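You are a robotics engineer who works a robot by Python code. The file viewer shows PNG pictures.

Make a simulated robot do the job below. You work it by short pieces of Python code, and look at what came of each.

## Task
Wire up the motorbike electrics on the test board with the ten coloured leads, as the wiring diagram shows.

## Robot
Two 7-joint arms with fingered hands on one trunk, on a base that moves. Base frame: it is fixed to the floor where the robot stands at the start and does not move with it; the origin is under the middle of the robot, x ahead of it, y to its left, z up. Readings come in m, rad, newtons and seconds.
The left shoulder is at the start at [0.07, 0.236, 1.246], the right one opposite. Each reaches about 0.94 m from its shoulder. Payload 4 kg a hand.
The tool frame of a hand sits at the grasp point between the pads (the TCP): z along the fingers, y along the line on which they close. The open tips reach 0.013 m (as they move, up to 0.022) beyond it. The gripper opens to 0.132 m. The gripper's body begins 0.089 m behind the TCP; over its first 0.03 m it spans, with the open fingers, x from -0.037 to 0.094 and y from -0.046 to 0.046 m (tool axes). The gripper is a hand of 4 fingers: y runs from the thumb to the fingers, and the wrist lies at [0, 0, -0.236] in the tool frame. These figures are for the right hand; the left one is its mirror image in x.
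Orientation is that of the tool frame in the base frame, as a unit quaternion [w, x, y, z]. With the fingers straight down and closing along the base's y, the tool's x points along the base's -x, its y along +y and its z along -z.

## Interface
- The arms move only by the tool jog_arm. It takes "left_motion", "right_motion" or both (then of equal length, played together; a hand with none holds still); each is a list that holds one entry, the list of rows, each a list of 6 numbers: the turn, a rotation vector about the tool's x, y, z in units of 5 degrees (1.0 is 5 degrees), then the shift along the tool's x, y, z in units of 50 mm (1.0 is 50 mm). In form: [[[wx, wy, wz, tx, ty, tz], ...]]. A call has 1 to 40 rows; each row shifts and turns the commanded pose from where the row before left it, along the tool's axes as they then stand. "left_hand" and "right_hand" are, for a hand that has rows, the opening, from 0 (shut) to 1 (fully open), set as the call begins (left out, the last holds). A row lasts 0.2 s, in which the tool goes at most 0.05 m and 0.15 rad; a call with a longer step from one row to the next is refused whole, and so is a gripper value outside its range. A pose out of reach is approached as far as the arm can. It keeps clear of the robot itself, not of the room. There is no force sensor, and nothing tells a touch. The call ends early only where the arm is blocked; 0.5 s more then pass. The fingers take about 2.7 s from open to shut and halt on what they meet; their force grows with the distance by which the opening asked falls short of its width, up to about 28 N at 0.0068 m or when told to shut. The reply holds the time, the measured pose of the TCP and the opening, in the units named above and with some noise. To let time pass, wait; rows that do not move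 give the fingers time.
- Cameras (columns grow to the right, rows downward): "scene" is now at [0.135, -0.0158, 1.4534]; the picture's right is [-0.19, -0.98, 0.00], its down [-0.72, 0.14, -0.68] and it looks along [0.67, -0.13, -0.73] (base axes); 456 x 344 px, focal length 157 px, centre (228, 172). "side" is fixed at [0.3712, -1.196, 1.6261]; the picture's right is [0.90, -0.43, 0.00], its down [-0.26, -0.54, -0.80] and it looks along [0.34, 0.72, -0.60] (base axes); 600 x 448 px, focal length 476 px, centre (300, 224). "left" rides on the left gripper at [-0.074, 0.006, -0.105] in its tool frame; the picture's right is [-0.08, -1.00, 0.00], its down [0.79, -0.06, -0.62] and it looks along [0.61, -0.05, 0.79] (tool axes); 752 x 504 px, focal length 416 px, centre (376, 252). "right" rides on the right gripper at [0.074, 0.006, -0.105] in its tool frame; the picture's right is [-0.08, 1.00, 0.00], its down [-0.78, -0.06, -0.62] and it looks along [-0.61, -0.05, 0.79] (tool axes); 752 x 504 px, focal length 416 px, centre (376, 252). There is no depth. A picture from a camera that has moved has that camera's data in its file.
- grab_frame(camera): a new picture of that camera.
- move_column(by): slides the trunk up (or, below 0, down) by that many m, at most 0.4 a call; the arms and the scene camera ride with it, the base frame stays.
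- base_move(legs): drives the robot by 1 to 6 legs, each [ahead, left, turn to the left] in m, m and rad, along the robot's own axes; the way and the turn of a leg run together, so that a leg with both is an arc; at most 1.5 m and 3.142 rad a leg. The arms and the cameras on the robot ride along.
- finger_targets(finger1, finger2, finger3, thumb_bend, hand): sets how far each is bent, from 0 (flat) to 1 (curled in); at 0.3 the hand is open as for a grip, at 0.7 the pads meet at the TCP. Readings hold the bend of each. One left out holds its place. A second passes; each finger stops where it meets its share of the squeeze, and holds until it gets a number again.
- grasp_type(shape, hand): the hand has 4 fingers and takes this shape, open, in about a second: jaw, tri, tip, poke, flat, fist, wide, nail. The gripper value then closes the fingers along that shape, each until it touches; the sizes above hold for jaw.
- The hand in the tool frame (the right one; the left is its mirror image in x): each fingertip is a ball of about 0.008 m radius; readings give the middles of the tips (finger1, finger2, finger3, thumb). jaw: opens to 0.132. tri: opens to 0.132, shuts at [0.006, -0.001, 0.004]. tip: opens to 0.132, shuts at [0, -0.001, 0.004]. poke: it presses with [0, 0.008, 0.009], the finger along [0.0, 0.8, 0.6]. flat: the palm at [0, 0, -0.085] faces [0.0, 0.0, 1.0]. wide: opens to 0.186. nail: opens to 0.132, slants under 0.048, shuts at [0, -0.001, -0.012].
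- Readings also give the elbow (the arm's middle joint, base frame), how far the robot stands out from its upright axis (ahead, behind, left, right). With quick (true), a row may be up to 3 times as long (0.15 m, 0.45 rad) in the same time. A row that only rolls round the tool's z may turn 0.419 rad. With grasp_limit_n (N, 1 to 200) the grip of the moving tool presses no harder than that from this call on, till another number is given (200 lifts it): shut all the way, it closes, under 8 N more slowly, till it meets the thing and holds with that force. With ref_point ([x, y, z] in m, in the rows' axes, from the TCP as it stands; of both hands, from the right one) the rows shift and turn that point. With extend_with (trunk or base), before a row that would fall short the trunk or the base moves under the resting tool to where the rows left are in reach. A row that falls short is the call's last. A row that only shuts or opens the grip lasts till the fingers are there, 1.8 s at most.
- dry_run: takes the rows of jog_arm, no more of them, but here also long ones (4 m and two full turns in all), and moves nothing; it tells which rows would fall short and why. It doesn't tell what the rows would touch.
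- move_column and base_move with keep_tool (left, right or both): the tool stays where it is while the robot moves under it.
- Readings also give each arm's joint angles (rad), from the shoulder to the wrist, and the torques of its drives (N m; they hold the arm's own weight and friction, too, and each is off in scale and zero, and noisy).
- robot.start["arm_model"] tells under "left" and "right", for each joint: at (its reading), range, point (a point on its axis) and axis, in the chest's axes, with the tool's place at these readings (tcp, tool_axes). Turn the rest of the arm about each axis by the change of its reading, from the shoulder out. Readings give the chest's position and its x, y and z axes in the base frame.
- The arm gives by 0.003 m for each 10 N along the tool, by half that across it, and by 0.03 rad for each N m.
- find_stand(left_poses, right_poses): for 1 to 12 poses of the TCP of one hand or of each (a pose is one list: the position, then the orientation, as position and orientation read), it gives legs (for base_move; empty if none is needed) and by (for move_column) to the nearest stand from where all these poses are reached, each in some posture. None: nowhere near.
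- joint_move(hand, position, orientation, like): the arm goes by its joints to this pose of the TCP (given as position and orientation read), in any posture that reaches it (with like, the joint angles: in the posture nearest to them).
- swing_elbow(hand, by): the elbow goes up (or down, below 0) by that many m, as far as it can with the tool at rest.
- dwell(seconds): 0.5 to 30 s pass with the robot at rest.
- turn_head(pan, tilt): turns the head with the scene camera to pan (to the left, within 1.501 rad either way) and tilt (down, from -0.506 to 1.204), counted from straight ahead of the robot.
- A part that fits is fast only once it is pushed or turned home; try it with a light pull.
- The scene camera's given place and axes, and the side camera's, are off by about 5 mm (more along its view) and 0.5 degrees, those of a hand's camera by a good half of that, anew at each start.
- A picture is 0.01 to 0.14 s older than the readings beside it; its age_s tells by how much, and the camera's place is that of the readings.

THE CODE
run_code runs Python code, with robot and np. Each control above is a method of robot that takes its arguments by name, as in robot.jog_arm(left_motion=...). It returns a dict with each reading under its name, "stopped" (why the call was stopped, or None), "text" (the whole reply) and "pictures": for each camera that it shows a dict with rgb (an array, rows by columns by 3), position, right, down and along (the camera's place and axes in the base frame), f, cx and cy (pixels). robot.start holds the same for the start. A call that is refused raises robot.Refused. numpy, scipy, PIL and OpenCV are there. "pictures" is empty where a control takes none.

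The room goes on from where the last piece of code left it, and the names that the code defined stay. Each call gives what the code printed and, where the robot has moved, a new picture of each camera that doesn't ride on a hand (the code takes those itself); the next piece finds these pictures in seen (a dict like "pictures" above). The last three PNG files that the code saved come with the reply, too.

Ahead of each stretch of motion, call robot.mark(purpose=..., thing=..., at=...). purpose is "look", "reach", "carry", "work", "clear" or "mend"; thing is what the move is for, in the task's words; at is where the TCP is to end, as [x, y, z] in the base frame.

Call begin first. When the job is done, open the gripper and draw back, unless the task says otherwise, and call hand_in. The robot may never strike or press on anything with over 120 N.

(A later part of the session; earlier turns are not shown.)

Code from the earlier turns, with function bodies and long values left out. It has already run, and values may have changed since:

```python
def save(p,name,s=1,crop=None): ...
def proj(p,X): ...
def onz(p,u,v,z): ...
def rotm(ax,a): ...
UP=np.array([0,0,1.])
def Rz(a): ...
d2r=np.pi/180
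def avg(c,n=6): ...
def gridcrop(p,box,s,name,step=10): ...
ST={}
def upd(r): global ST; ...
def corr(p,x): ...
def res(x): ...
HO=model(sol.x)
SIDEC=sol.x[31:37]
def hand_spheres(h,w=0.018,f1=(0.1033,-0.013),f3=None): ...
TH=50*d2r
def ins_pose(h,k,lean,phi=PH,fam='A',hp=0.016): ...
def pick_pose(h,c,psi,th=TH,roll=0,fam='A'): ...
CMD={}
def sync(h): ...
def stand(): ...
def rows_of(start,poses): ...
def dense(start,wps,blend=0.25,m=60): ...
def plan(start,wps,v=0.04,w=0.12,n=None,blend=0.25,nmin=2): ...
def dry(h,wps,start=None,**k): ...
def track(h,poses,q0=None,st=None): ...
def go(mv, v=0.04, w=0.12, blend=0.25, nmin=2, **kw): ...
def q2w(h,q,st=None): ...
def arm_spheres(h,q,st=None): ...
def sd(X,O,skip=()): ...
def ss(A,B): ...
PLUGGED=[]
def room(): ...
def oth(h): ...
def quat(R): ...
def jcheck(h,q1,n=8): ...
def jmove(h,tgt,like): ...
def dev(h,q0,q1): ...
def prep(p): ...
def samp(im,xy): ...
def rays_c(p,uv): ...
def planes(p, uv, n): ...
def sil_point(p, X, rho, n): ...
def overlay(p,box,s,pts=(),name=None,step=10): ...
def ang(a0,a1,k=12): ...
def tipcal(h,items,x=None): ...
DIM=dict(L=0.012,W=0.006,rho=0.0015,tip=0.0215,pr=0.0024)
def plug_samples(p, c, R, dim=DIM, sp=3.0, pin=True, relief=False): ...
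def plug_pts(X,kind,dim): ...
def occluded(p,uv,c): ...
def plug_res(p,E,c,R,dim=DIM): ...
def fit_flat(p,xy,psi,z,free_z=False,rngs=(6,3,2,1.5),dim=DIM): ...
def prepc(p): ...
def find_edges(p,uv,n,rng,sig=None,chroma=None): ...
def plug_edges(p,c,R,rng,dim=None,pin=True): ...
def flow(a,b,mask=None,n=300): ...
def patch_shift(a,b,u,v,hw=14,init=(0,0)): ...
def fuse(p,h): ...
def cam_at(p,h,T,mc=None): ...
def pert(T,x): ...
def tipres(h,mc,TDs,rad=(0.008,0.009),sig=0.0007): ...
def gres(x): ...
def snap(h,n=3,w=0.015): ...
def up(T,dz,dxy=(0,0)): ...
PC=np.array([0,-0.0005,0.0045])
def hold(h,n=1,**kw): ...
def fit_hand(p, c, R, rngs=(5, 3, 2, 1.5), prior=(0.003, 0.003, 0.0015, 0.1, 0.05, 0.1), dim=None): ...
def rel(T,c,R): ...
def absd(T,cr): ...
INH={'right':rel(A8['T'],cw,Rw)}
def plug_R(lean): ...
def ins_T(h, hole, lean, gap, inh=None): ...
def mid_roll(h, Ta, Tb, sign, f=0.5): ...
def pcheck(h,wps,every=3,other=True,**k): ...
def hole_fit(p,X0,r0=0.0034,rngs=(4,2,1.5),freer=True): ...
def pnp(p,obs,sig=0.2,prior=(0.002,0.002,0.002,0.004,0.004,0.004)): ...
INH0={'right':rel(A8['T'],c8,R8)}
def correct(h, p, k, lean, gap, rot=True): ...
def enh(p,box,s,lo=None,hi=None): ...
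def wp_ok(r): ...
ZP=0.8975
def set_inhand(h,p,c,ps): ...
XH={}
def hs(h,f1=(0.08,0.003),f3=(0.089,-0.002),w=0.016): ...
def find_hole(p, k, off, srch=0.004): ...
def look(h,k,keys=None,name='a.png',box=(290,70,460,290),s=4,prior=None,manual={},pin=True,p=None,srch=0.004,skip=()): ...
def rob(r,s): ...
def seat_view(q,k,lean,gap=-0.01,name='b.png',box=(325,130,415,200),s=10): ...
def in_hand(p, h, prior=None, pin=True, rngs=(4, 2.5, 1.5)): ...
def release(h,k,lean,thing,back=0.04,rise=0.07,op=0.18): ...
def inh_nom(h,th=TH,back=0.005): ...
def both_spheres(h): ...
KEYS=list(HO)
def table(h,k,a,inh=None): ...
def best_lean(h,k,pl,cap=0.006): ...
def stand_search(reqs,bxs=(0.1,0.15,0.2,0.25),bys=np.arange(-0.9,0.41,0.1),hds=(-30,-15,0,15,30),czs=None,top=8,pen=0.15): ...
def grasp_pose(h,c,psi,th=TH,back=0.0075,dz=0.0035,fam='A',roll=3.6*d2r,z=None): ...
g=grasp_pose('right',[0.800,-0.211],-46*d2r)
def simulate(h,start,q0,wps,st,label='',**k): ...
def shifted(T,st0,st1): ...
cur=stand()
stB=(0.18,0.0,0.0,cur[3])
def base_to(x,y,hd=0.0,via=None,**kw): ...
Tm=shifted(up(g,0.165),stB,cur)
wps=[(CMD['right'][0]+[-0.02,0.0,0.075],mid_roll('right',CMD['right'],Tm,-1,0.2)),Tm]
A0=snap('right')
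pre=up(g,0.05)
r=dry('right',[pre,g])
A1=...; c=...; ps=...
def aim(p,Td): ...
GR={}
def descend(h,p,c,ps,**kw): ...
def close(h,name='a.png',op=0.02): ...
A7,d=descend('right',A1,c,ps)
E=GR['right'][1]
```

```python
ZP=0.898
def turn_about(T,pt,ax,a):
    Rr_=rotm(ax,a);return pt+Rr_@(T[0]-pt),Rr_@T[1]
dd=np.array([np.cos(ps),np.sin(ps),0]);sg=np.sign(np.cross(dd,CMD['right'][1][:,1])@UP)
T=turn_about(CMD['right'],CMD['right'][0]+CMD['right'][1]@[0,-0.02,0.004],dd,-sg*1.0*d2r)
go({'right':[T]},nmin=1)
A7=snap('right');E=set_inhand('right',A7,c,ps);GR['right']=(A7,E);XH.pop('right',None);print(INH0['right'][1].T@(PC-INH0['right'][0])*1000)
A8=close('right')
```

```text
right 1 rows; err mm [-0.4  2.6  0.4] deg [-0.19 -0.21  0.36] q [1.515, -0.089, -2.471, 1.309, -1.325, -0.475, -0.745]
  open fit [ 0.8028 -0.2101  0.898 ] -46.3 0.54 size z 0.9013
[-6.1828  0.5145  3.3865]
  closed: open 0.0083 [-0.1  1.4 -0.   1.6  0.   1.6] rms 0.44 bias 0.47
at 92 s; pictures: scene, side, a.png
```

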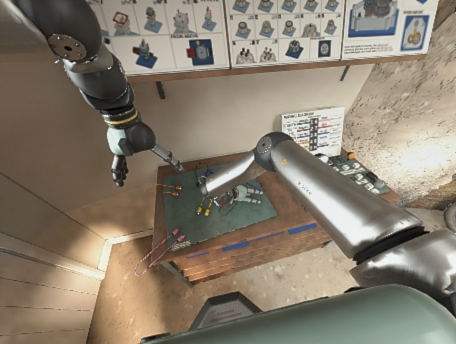

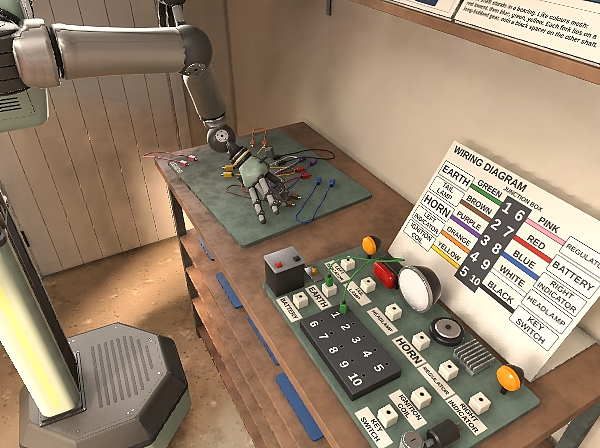

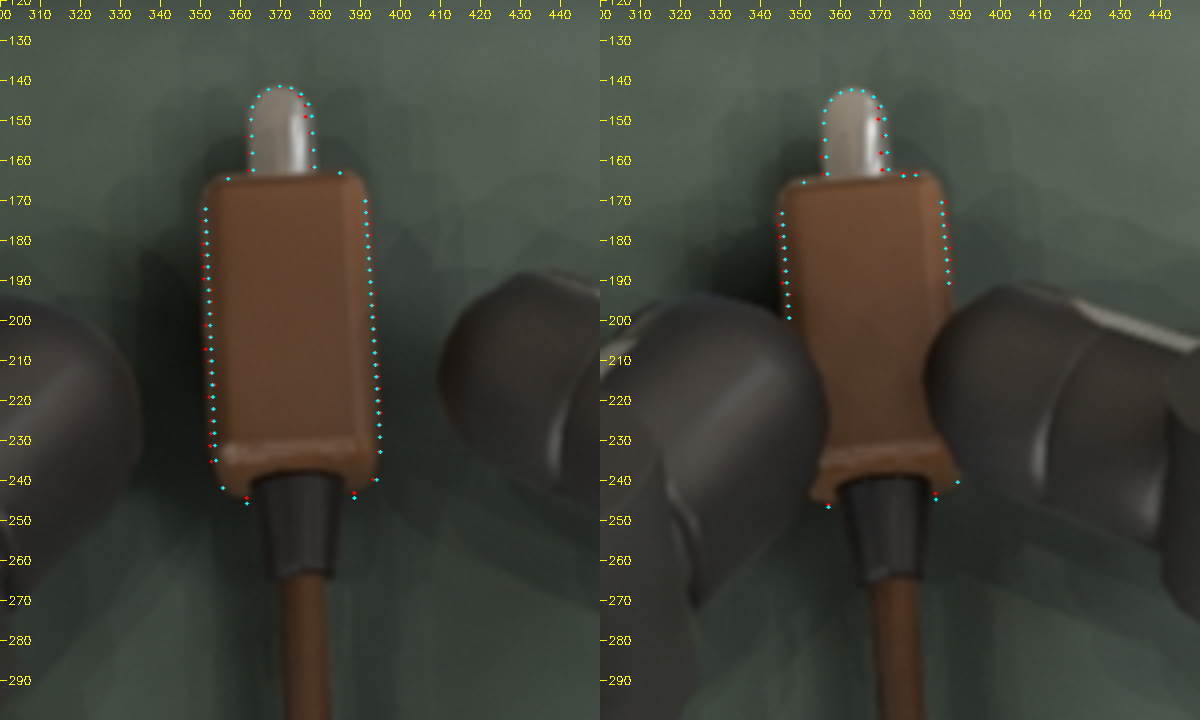

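```python
K='TAIL';lean=188*d2r
for a in(180,185,190,195,200):
    b,m=table('right',K,a,INH['right']);print(a,b,min(m[KEYS.index(j)] for j in PLUGGED))
Ti=ins_T('right',HO[K],lean,0.012);Ta=CMD['right'];cur=stand();stA=(0.207,-0.30,0.0,cur[3])
robot.mark(purpose='carry',thing='brown lead, first plug to TAIL LAMP',at=[float(x) for x in Ti[0]])
Tm=(np.array([0.775,-0.22,1.06]),mid_roll('right',Ta,Ti,1,0.7))
wps=[up(Ta,0.04),Tm];pcheck('right',wps,w=0.14);r=dry('right',wps+[shifted(up(Ti,0.1),stA,cur)],w=0.14)
if wp_ok(r):
    go({'right':wps},w=0.14)
    gridcrop(avg('side',3),(180,110,430,330),4,'b.png',20)
    base_to(0.207,-0.30,0.0)
    A9=snap('right');save(A9,'a.png',1.5);gridcrop(avg('side',3),(180,110,430,330),4,'c.png',20)
```

```text
180 0.0034 0.0165
185 0.0097 0.0124
190 0.0161 0.0091
195 0.0157 0.0054
200 0.0112 0.0031999999999999997
right 15 rows; min room (np.float64(0.0074), 'mat') at row 0 end (np.float64(0.105), 'mat') min other arm 0.114 ik err 0.0 margin 0.06 q end [ 1.79  0.73 -2.05  2.06 -1.07 -0.67  0.39]
right 21 rows: every row is in reach
right 15 rows; err mm [-1.2  2.8 -0.5] deg [-0.28  0.01  0.24] q [1.806, 0.723, -2.039, 2.077, -1.107, -0.668, 0.422]
base [0.2074, -0.3031, 0.007] t 99.3
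at 100 s; pictures: scene, side, b.png, a.png, c.png
```

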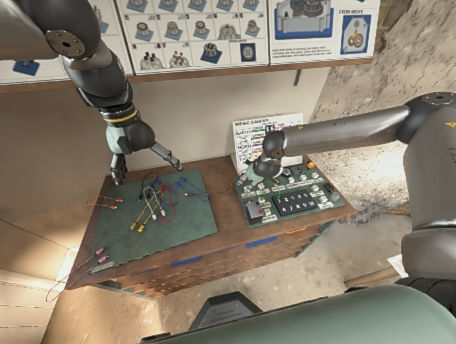

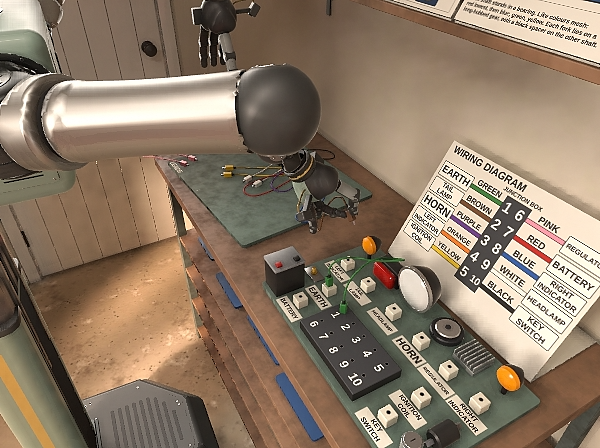

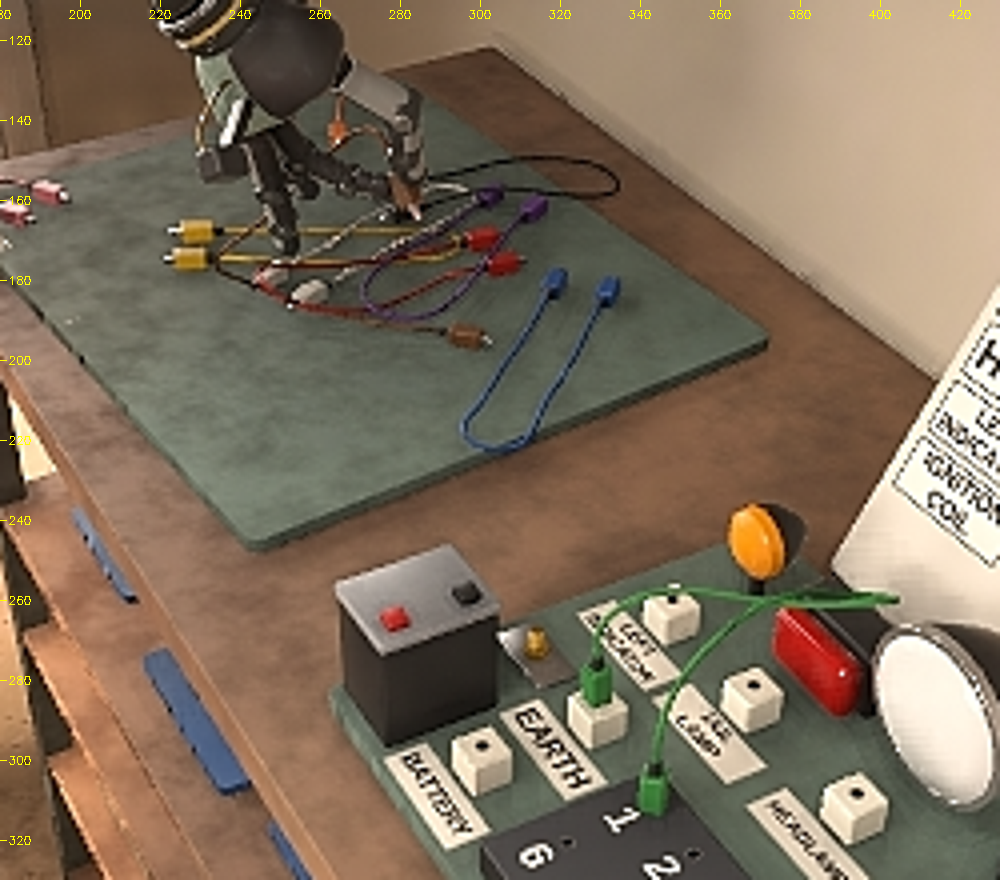

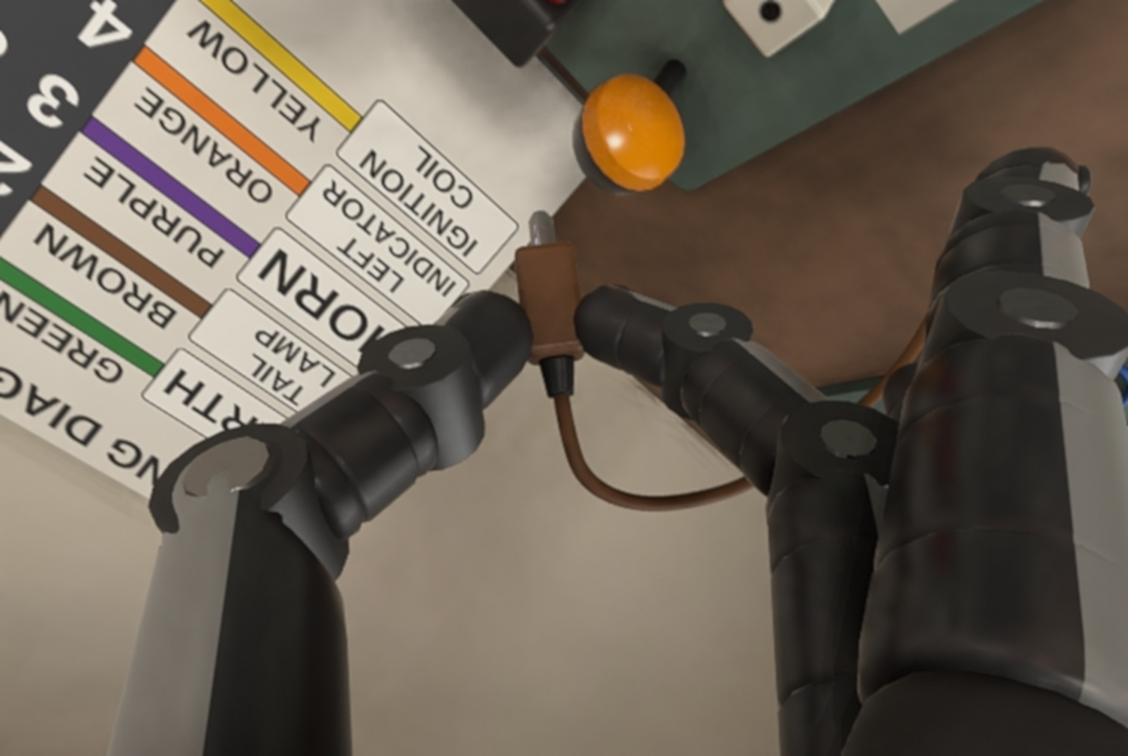

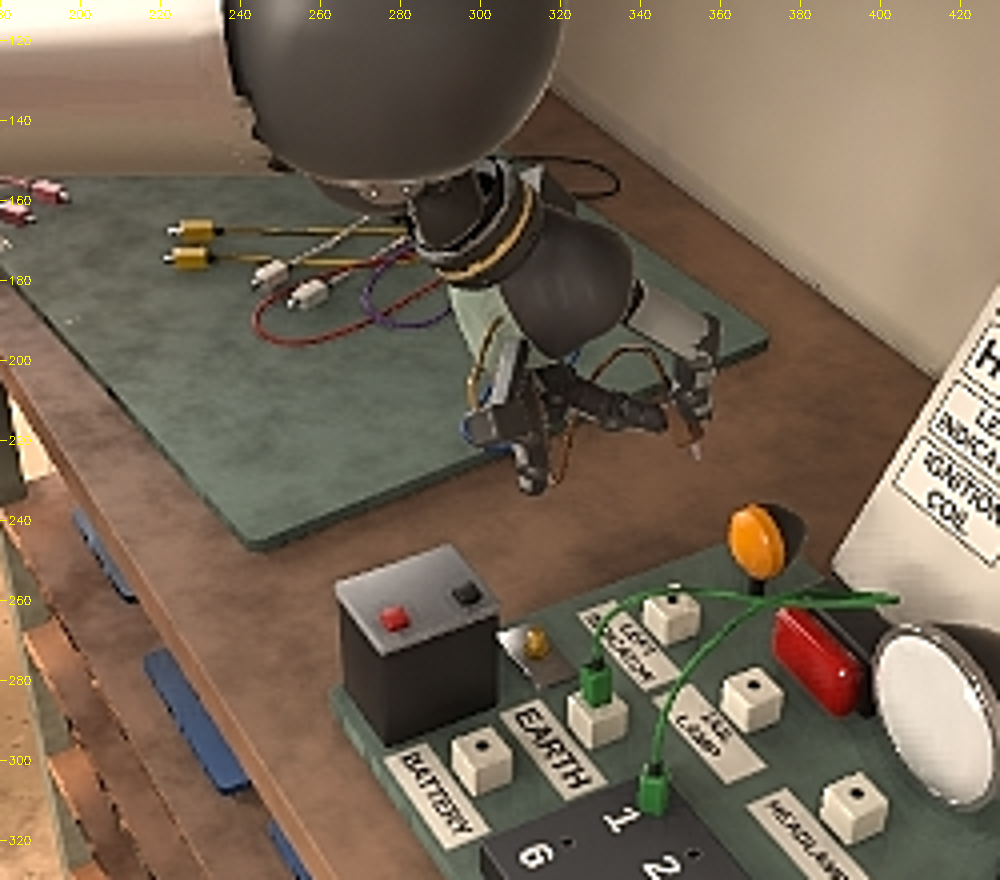

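```python
cw,Rw,E=in_hand(A9,'right');print(np.round(E['x']*[1e3,1e3,1e3,57,57,57],1),E['rms'])
lean=189*d2r;Ti=ins_T('right',HO[K],lean,0.012)
wps=[(Ti[0]+[-0.005,0.02,0.06],Ti[1]),Ti];pcheck('right',wps);r=dry('right',wps)
if wp_ok(r):
    go({'right':wps},v=0.025)
    B1=look('right',K)
```

```text
[ 0.5  1.3  0.  -0.2 -0.   4.4] 0.22888032380681222
right 10 rows; min room (np.float64(0.0421), 'head') at row 8 end (np.float64(0.0308), 'sTAIL') min other arm 0.238 ik err 0.0 margin 0.4 q end [ 1.34  1.12 -1.85  1.88 -0.42 -0.46  0.31]
right 10 rows: every row is in reach
right 11 rows; err mm [ 2.6  0.1 -0. ] deg [-0.09  0.02  0.11] q [1.494, 1.096, -2.028, 1.89, -0.384, -0.447, 0.356]
   LIND [577.1  91.2] [ 0.3 -1.4  0. ] r 3.24 rms 0.16 n 28 sc 107 
   TAIL [352.7 106. ] [ 0.2 -0.8  0. ] r 3.34 rms 0.13 n 28 sc 88 
   HEAD [ 62.5 125.1] [ 0.2 -0.4  0. ] r 3.25 rms 0.22 n 28 sc 106 
  pnp [ 0.6  0.2 -0.9  0.2  2.   0.5] max res 0.02 hand moved by [-0.9  0.7  0.4]
  plug [ 0.7  1.3  0.   0.2 -0.   5. ] 0.2 tip-hole [ 1.5  0.7 12.1] toward cam -1.6 side -0.4 tilt [ 0.1 -0.6]
at 103 s; pictures: scene, side, a.png
```

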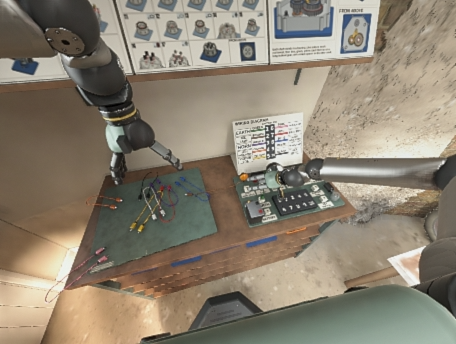

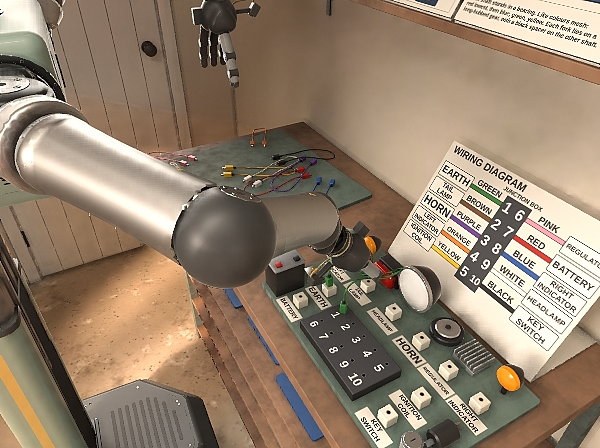

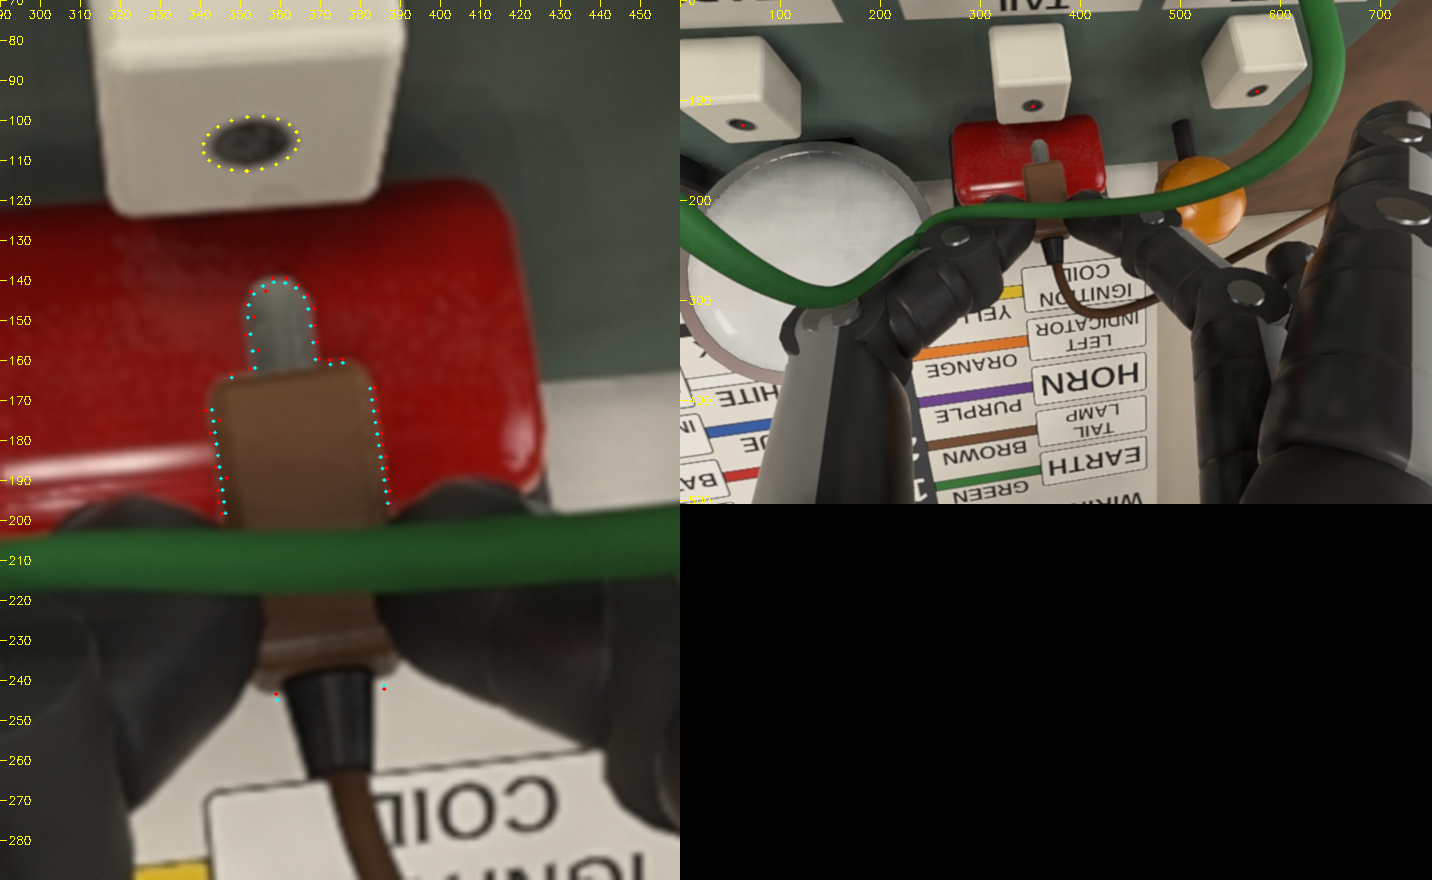

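```python
def axes(lean):
    hv=np.array([np.cos(lean),np.sin(lean),0]);return hv,np.cross(UP,hv)
def enter(h,q,k,lean,camoff=0.0,gap=-0.0025,side=0.0):
    hv,sv=axes(lean);T=correct(h,q,k,lean,gap);T=(T[0]+camoff*hv+side*sv,T[1])
    go({h:[up(T,0.0055),T]},v=0.006,blend=0.15);return status(h,k,lean,q)
def status(h,k,lean,q0,gap=None,name='a.png',s=9,box=(325,125,415,205)):
    hv,sv=axes(lean);keys=[j for j in HO if j!=k]
    q=look(h,k,keys,pin=False,name=None);cw,Rw,E=in_hand(q,h,pin=False);dv=(cw+Rw[:,0]*DIM['tip']-HO[k])*1000
    print('  plug',np.round(E['x']*[1e3,1e3,1e3,57,57,57],1),'z %.1f cam %.1f side %.1f'%(dv[2],dv@hv,dv@sv),'tilt side %.1f'%(Rw[:,0]@sv/d2r),'spring z %.1f'%((q['T'][0]-q['cmd'][0]-(q0['T'][0]-q0['cmd'][0]))[2]*1000),'tau',ST[h+'_joint torques'])
    a=seat_view(q,k,lean,-0.010 if gap is None and dv[2]<-6 else (gap if gap is not None else dv[2]/1000),None,box,s)
    save(np.hstack([a,enh(q,box,s)]),name);q['dv']=dv;return q
robot.mark(purpose='work',thing='brown lead, push plug into TAIL LAMP',at=[float(x) for x in HO[K]+[0,0,0.02]])
B2=enter('right',B1,K,lean,camoff=-0.0005)
```

```text
right 4 rows; err mm [0.1 1.2 0.4] deg [-0.32 -0.16  0.03] q [1.459, 1.087, -2.035, 1.869, -0.335, -0.443, 0.333]
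   LIND [582.7 126.9] [-2.2 -2.   0. ] r 3.24 rms 0.18 n 28 sc 107 
   HEAD [ 63.1 170.8] [-1.9 -0.1  0. ] r 3.32 rms 0.29 n 28 sc 103 
  pnp [ 0.7  0.7  0.7 -0.6  0.2  1.1] max res 0.01 hand moved by [0.7 0.7 0.7]
  plug [ 0.8  1.4  0.  -0.5 -0.   6.1] z -1.8 cam -0.2 side -0.3 tilt side 1.3 spring z 0.8 tau [13.76, 1.2, 7.53, 0.57, 0.89, 0.04, -0.04]
at 104 s; pictures: scene, side, a.png
```

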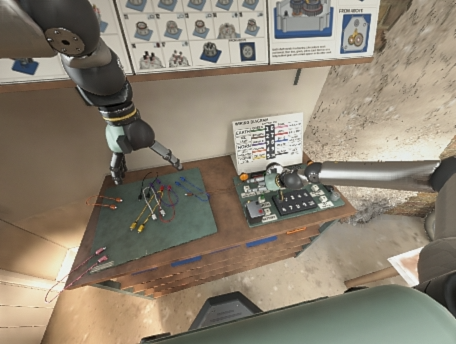

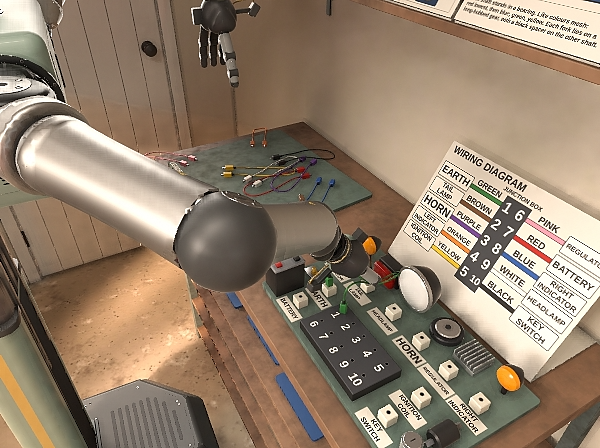

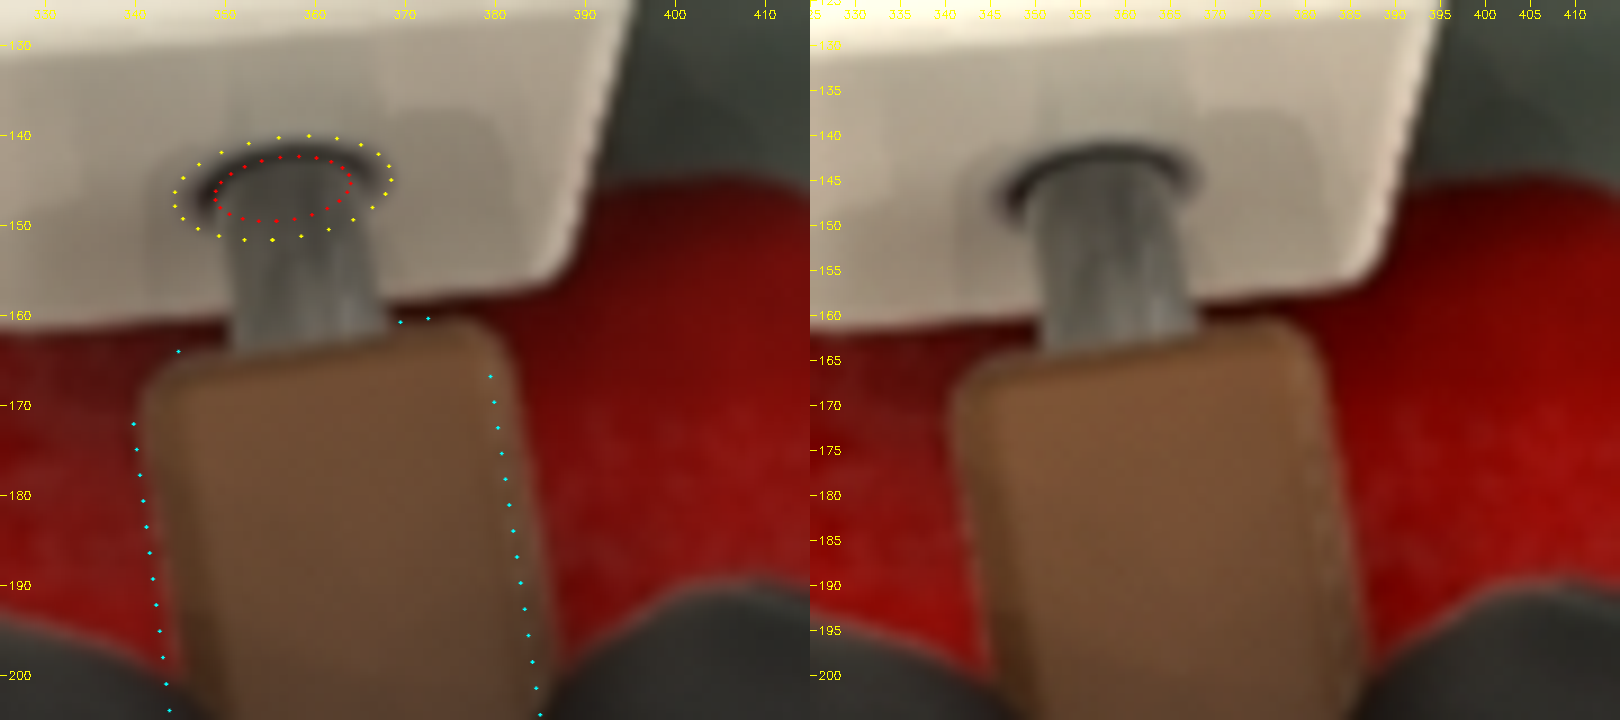

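```python
def press(h,q,k,lean,q0,spring=0.0065,side=0.0007,cam=-0.0003):
    hv,sv=axes(lean);sg=1 if h=='right' else -1
    s0=(q['T'][0]-q['cmd'][0]-(q0['T'][0]-q0['cmd'][0]))[2]
    dz=0.010+q['dv'][2]/1000+0.0012+spring-max(s0,0)
    T=CMD[h];go({h:[(T[0]+[0,0,-dz]+sg*side*sv+cam*hv,T[1])]},v=0.003)
    return status(h,k,lean,q0,-0.010,box=(325,140,415,220))
B3=press('right',B2,K,lean,B1)
```

```text
right 7 rows; err mm [-0.2  0.9  6.6] deg [ 0.04 -0.48 -0.23] q [1.435, 1.07, -2.051, 1.84, -0.288, -0.44, 0.318]
   LIND [591.4 149.6] [-2.  -1.9  0. ] r 3.29 rms 0.19 n 28 sc 90 
   HEAD [ 64.4 199.9] [-1.3 -0.9  0. ] r 3.37 rms 0.25 n 27 sc 90 
  pnp [ 0.8  0.4  1.1 -0.5  0.3  1.8] max res 0.01 hand moved by [1.  1.  0.3]
  plug [-0.  -0.4 -0.   0.1  0.  10.7] z -9.9 cam -0.5 side 0.8 tilt side 5.7 spring z 6.6 tau [9.22, -0.67, 3.73, 0.31, -0.51, 0.33, -0.03]
at 106 s; pictures: scene, side, a.png
```

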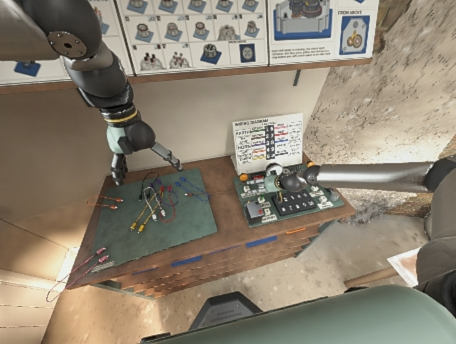

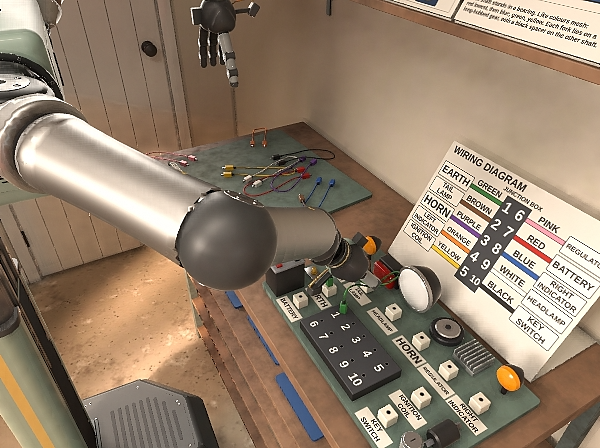

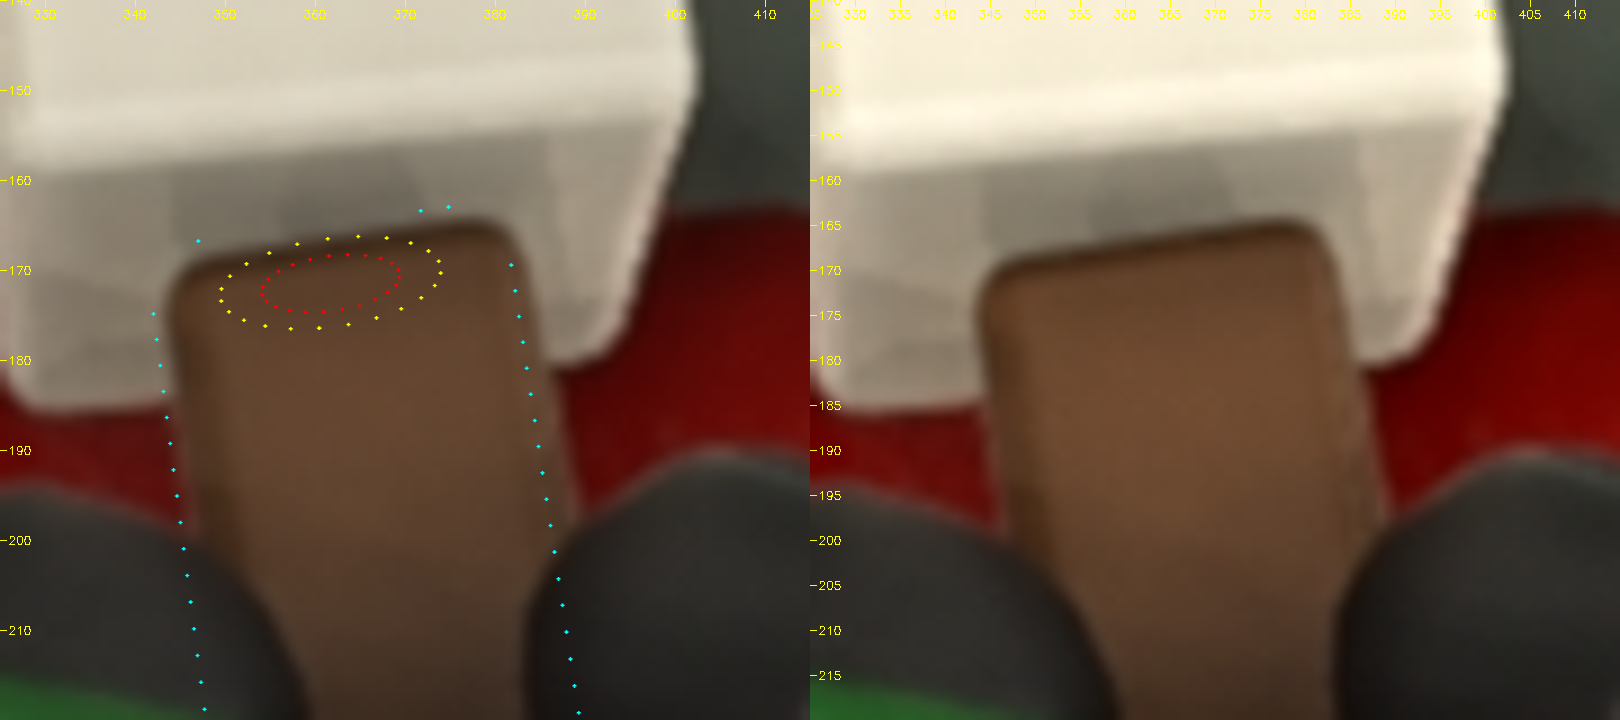

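```python
hv,sv=axes(lean)
go({'right':[(CMD['right'][0]+[0,0,-0.0022]+0.0006*sv+0.0005*hv,CMD['right'][1])]},v=0.002);B4=snap('right');print(ST['right_joint torques'])
def pull(h,k,lean,q0,amount=0.0008):
    q=snap(h,1);s0=(q['T'][0]-q['cmd'][0]-(q0['T'][0]-q0['cmd'][0]))[2]
    go({h:[up(CMD[h],s0+0.0016+amount)]},v=0.004);return status(h,k,lean,q0,-0.010,box=(325,140,415,220),name='b.png')
bx=(325,140,415,200)
B5=pull('right',K,lean,B1)
save(np.vstack([gridcrop(B3,bx,8,None),gridcrop(B4,bx,8,None),gridcrop(B5,bx,8,None)]),'a.png')
```

```text
right 2 rows; err mm [0.2 1.4 8.4] deg [ 0.02 -0.63 -0.13] q [1.433, 1.072, -2.051, 1.838, -0.284, -0.436, 0.316]
[8.28, -0.04, 2.88, -0.04, -0.77, 0.32, -0.05]
right 4 rows; err mm [-0.9  2.1  0.5] deg [ 0.06 -0.27  0.04] q [1.44, 1.079, -2.046, 1.85, -0.304, -0.438, 0.321]
   LIND [589.3 149. ] [1.2 1.8 0. ] r 3.39 rms 0.18 n 28 sc 92 
   HEAD [ 66.8 198.9] [ 1.8 -1.6  0. ] r 3.43 rms 0.27 n 28 sc 94 
  pnp [-0.2 -0.8  1.3  0.2 -0.3  0.9] max res 0.01 hand moved by [ 1.1  0.1 -1.1]
  plug [-0.2  0.1 -0.   4.6  0.   8.6] z -9.2 cam 0.7 side 0.8 tilt side 3.5 spring z -1.0 tau [15.69, 1.05, 8.72, 1.35, 1.45, -0.24, -0.03]
at 108 s; pictures: scene, side, b.png, a.png
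```

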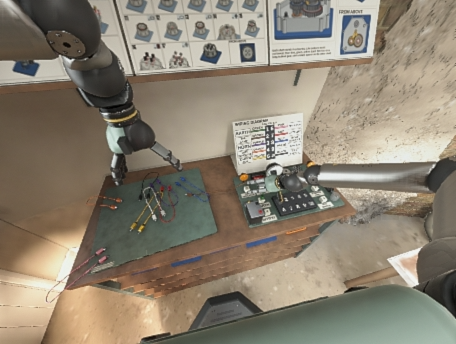

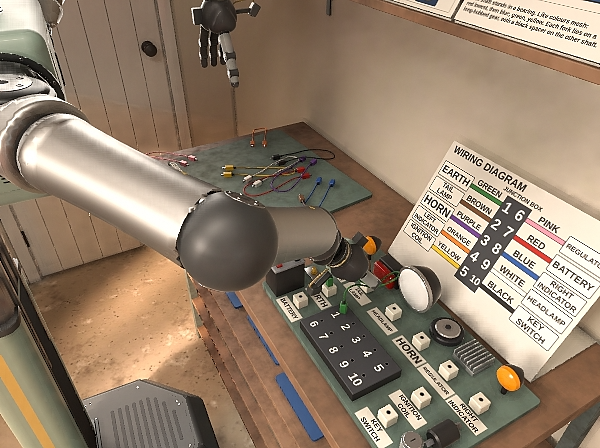

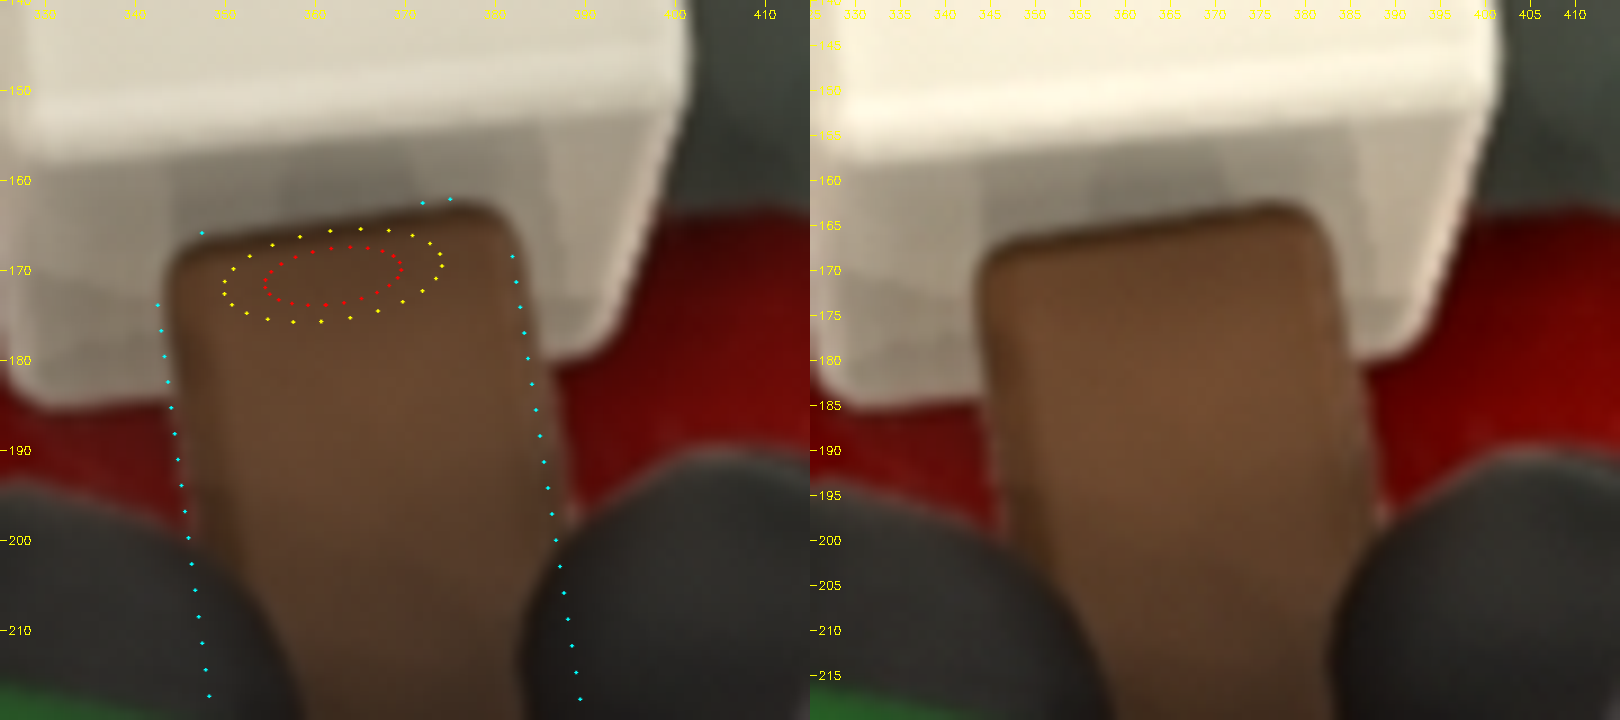

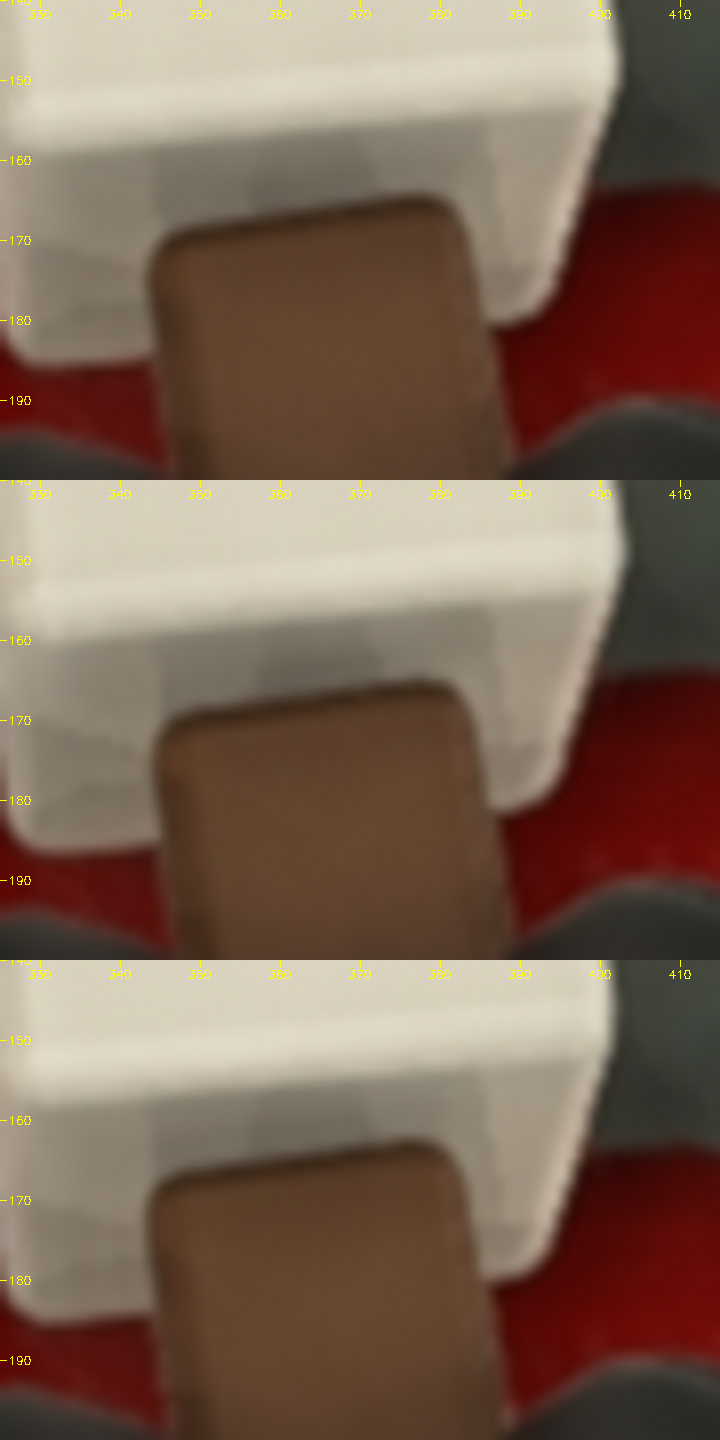

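```python
release('right',K,lean,'brown lead, plug in TAIL LAMP',back=0.055,rise=0.10)
B9=snap('right');save(B9,'a.png',1.3)
sd_=corr(avg('side',5),SIDEC);sc=avg('scene',6)
gridcrop(sd_,(230,150,430,330),5,'b.png');gridcrop(sc,(150,160,290,240),9,'c.png')
```

```text
right 7 rows; err mm [-0.6  0.7  0.3] deg [ 0.05 -0.17  0.04] q [1.607, 1.312, -1.95, 2.161, -0.593, -0.471, 0.424]
at 111 s; pictures: scene, side, a.png, b.png, c.png
```

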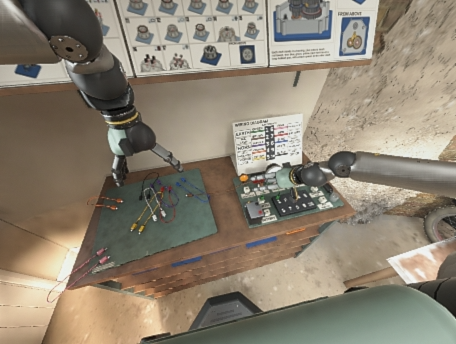

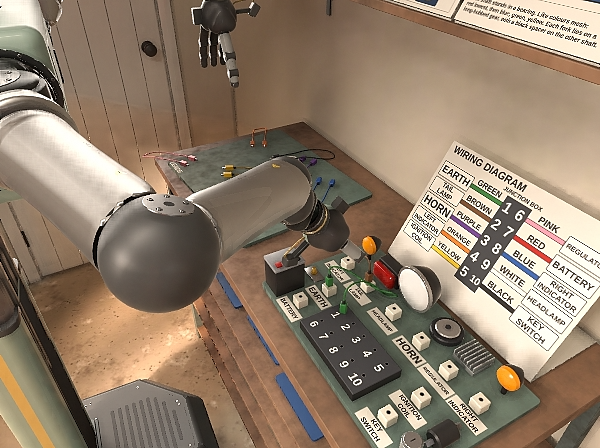

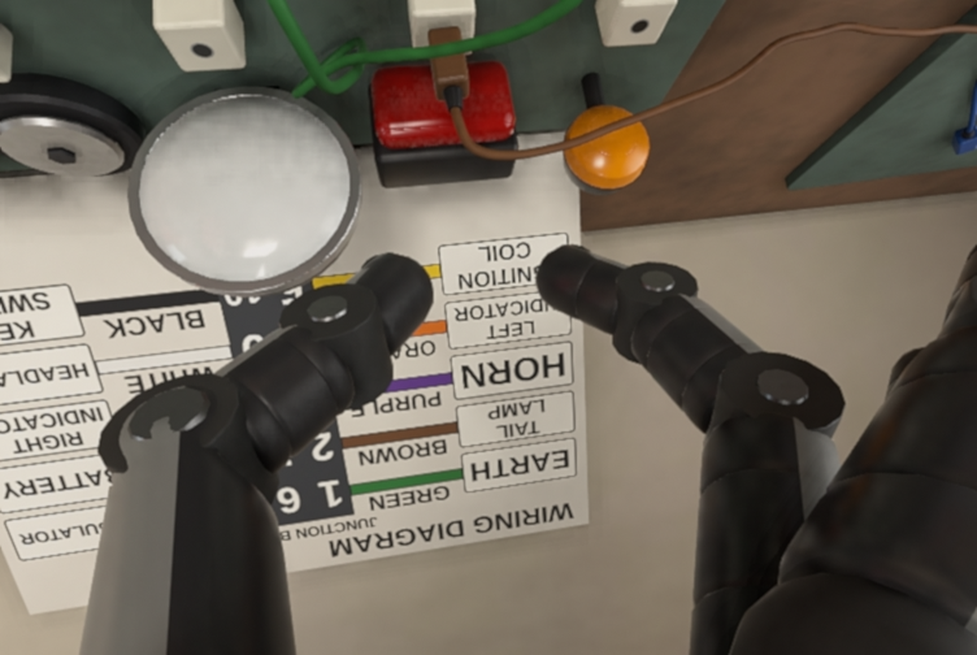

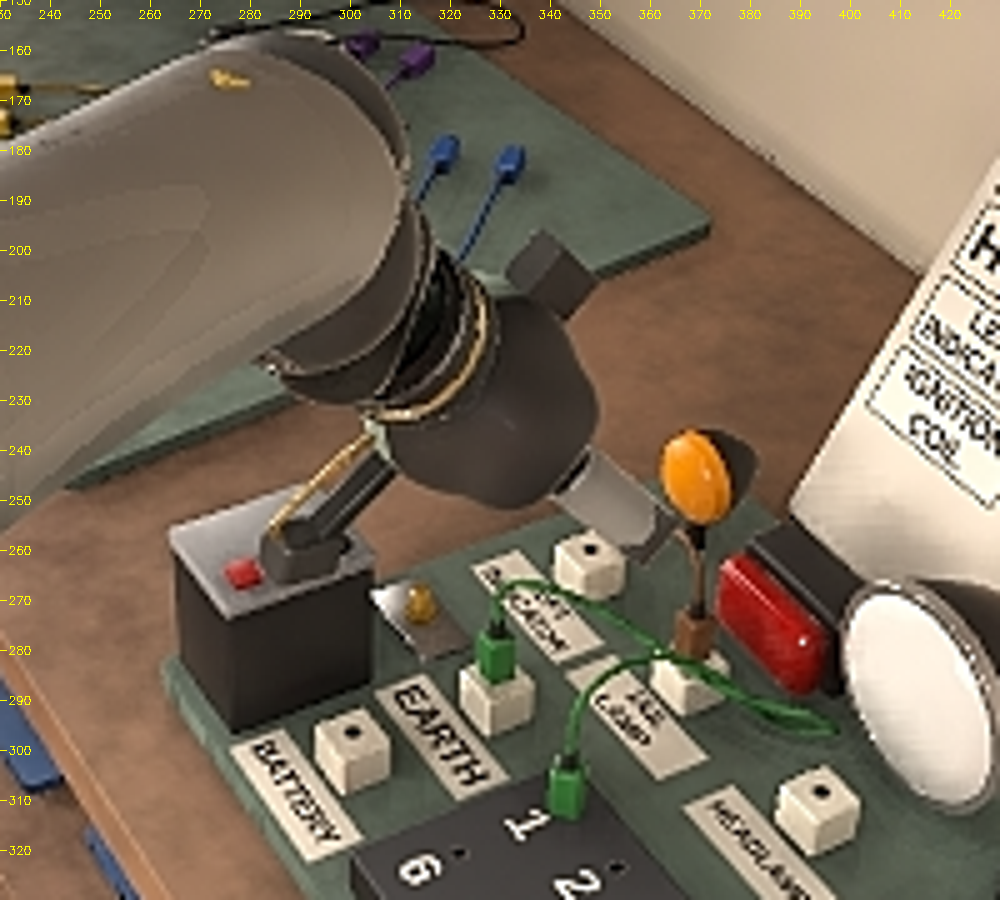

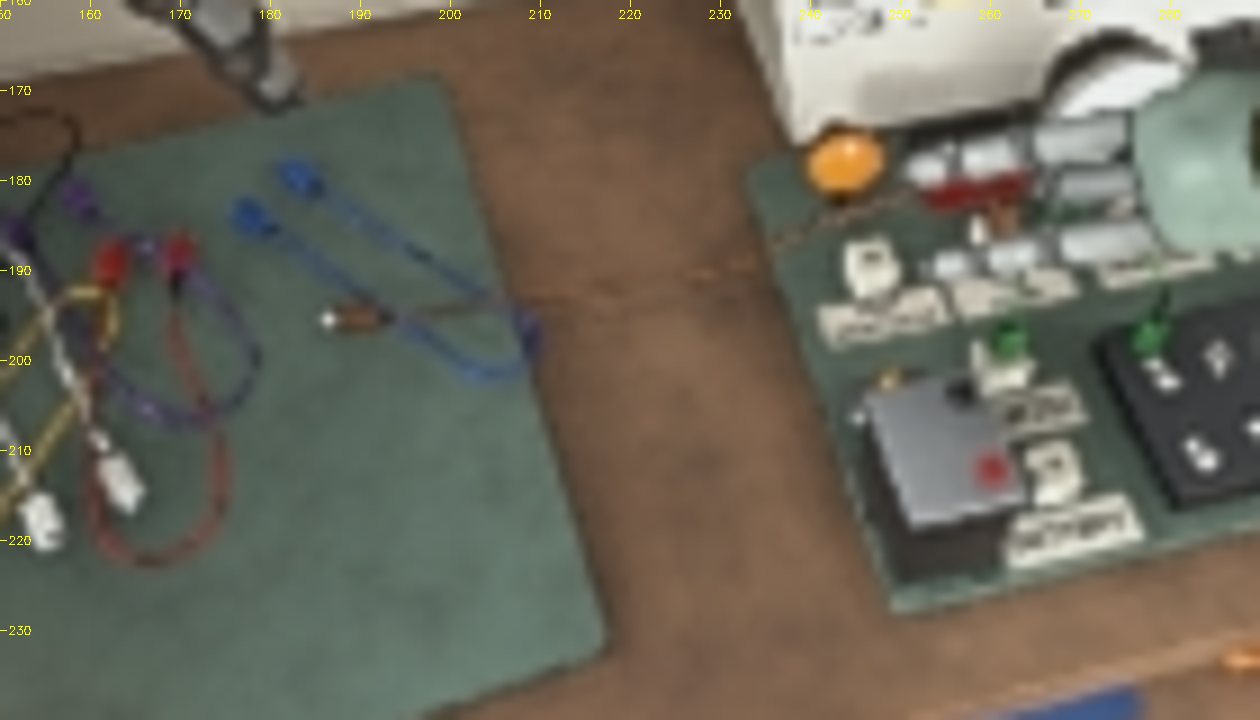

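```python
_hs=hand_spheres
def hand_spheres(h,w=0.018,f1=(0.09,-0.003),f3=(0.095,-0.006)):
    S=_hs(h,w,f1,f3);sg=1 if h=='right' else -1
    return np.r_[S,[[-0.052*sg,0,-0.135,0.018]]]
b=onz(sc,190.3,195.4,ZP);tp=onz(sc,186.3,195.4,ZP);cd=onz(sc,205,194.3,ZP);print(b,tp,cd,np.arctan2(*(tp-cd)[1::-1])/d2r)
def approach(h,c,psi,sign,vias,thing,dz=0.05,op=0.15,rngs=(12,8,5,3,2,1.5),run=True,fit=True,**kw):
    g=grasp_pose(h,c,psi,**kw);pre=up(g,dz);Ta=CMD[h]
    wps=[(np.array(p,float),mid_roll(h,Ta,pre,sign,f)) for p,f in vias]+[pre]
    pcheck(h,wps,w=0.14);r=dry(h,wps+[g],w=0.14)
    if not(wp_ok(r) and run):return None,None,None
    robot.mark(purpose='reach',thing=thing,at=[float(x) for x in g[0]])
    go({h:wps},w=0.14,**{h+'_hand':op})
    p=snap(h);c,ps,E=fit_flat(p,c[:2],psi,kw.get('z') or ZP,rngs=rngs);print('  plug',c,round(ps/d2r,1),round(E['rms'],2))
    g=grasp_pose(h,c,ps,**kw);tips=np.array([[0,0.0175,0.005],[0,-0.019,0.004],[-0.023*(1 if h=='right' else -1),0.101,-0.011]])@g[1].T+g[0]
    a=np.linspace(0,2*np.pi,24);C=np.c_[np.cos(a),np.sin(a),0*a]
    overlay(p,(0,0,752,504),2,[(E['e'],(255,0,0))]+[(proj(p,t_+0.008*C),(255,255,0)) for t_ in tips],'a.png',50);print('  idle tip at',tips[2])
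    return p,c,ps
grasp_pose.__defaults__=(TH,0.007,0.0033,'A',2.8*d2r,None)
A1,c,ps=approach('right',b+[0.004,0.003,0],84*d2r,1,[((0.79,-0.48,1.07),0.3),((0.82,-0.3,1.04),0.8)],'brown lead, second plug')
```

```text
[ 0.8354 -0.2124  0.898 ] [ 0.8393 -0.192   0.898 ] [ 0.828  -0.2881  0.898 ] 83.32376629637378
right 18 rows; min room (np.float64(0.0573), 'mat') at row 16 end (np.float64(0.0426), 'mat') min other arm 0.173 ik err 0.0 margin 0.37 q end [ 1.14  0.35 -1.48  1.15 -0.67  0.24  2.37]
right 19 rows: every row is in reach
right 18 rows; err mm [1.1 0.3 0.1] deg [-0.09 -0.02 -0.24] q [1.185, 0.358, -1.573, 1.18, -0.606, 0.264, 2.433]
  plug [ 0.8436 -0.2141  0.898 ] 78.9 0.29
  idle tip at [ 0.937  -0.2666  0.8986]
at 115 s; pictures: scene, side, a.png
```

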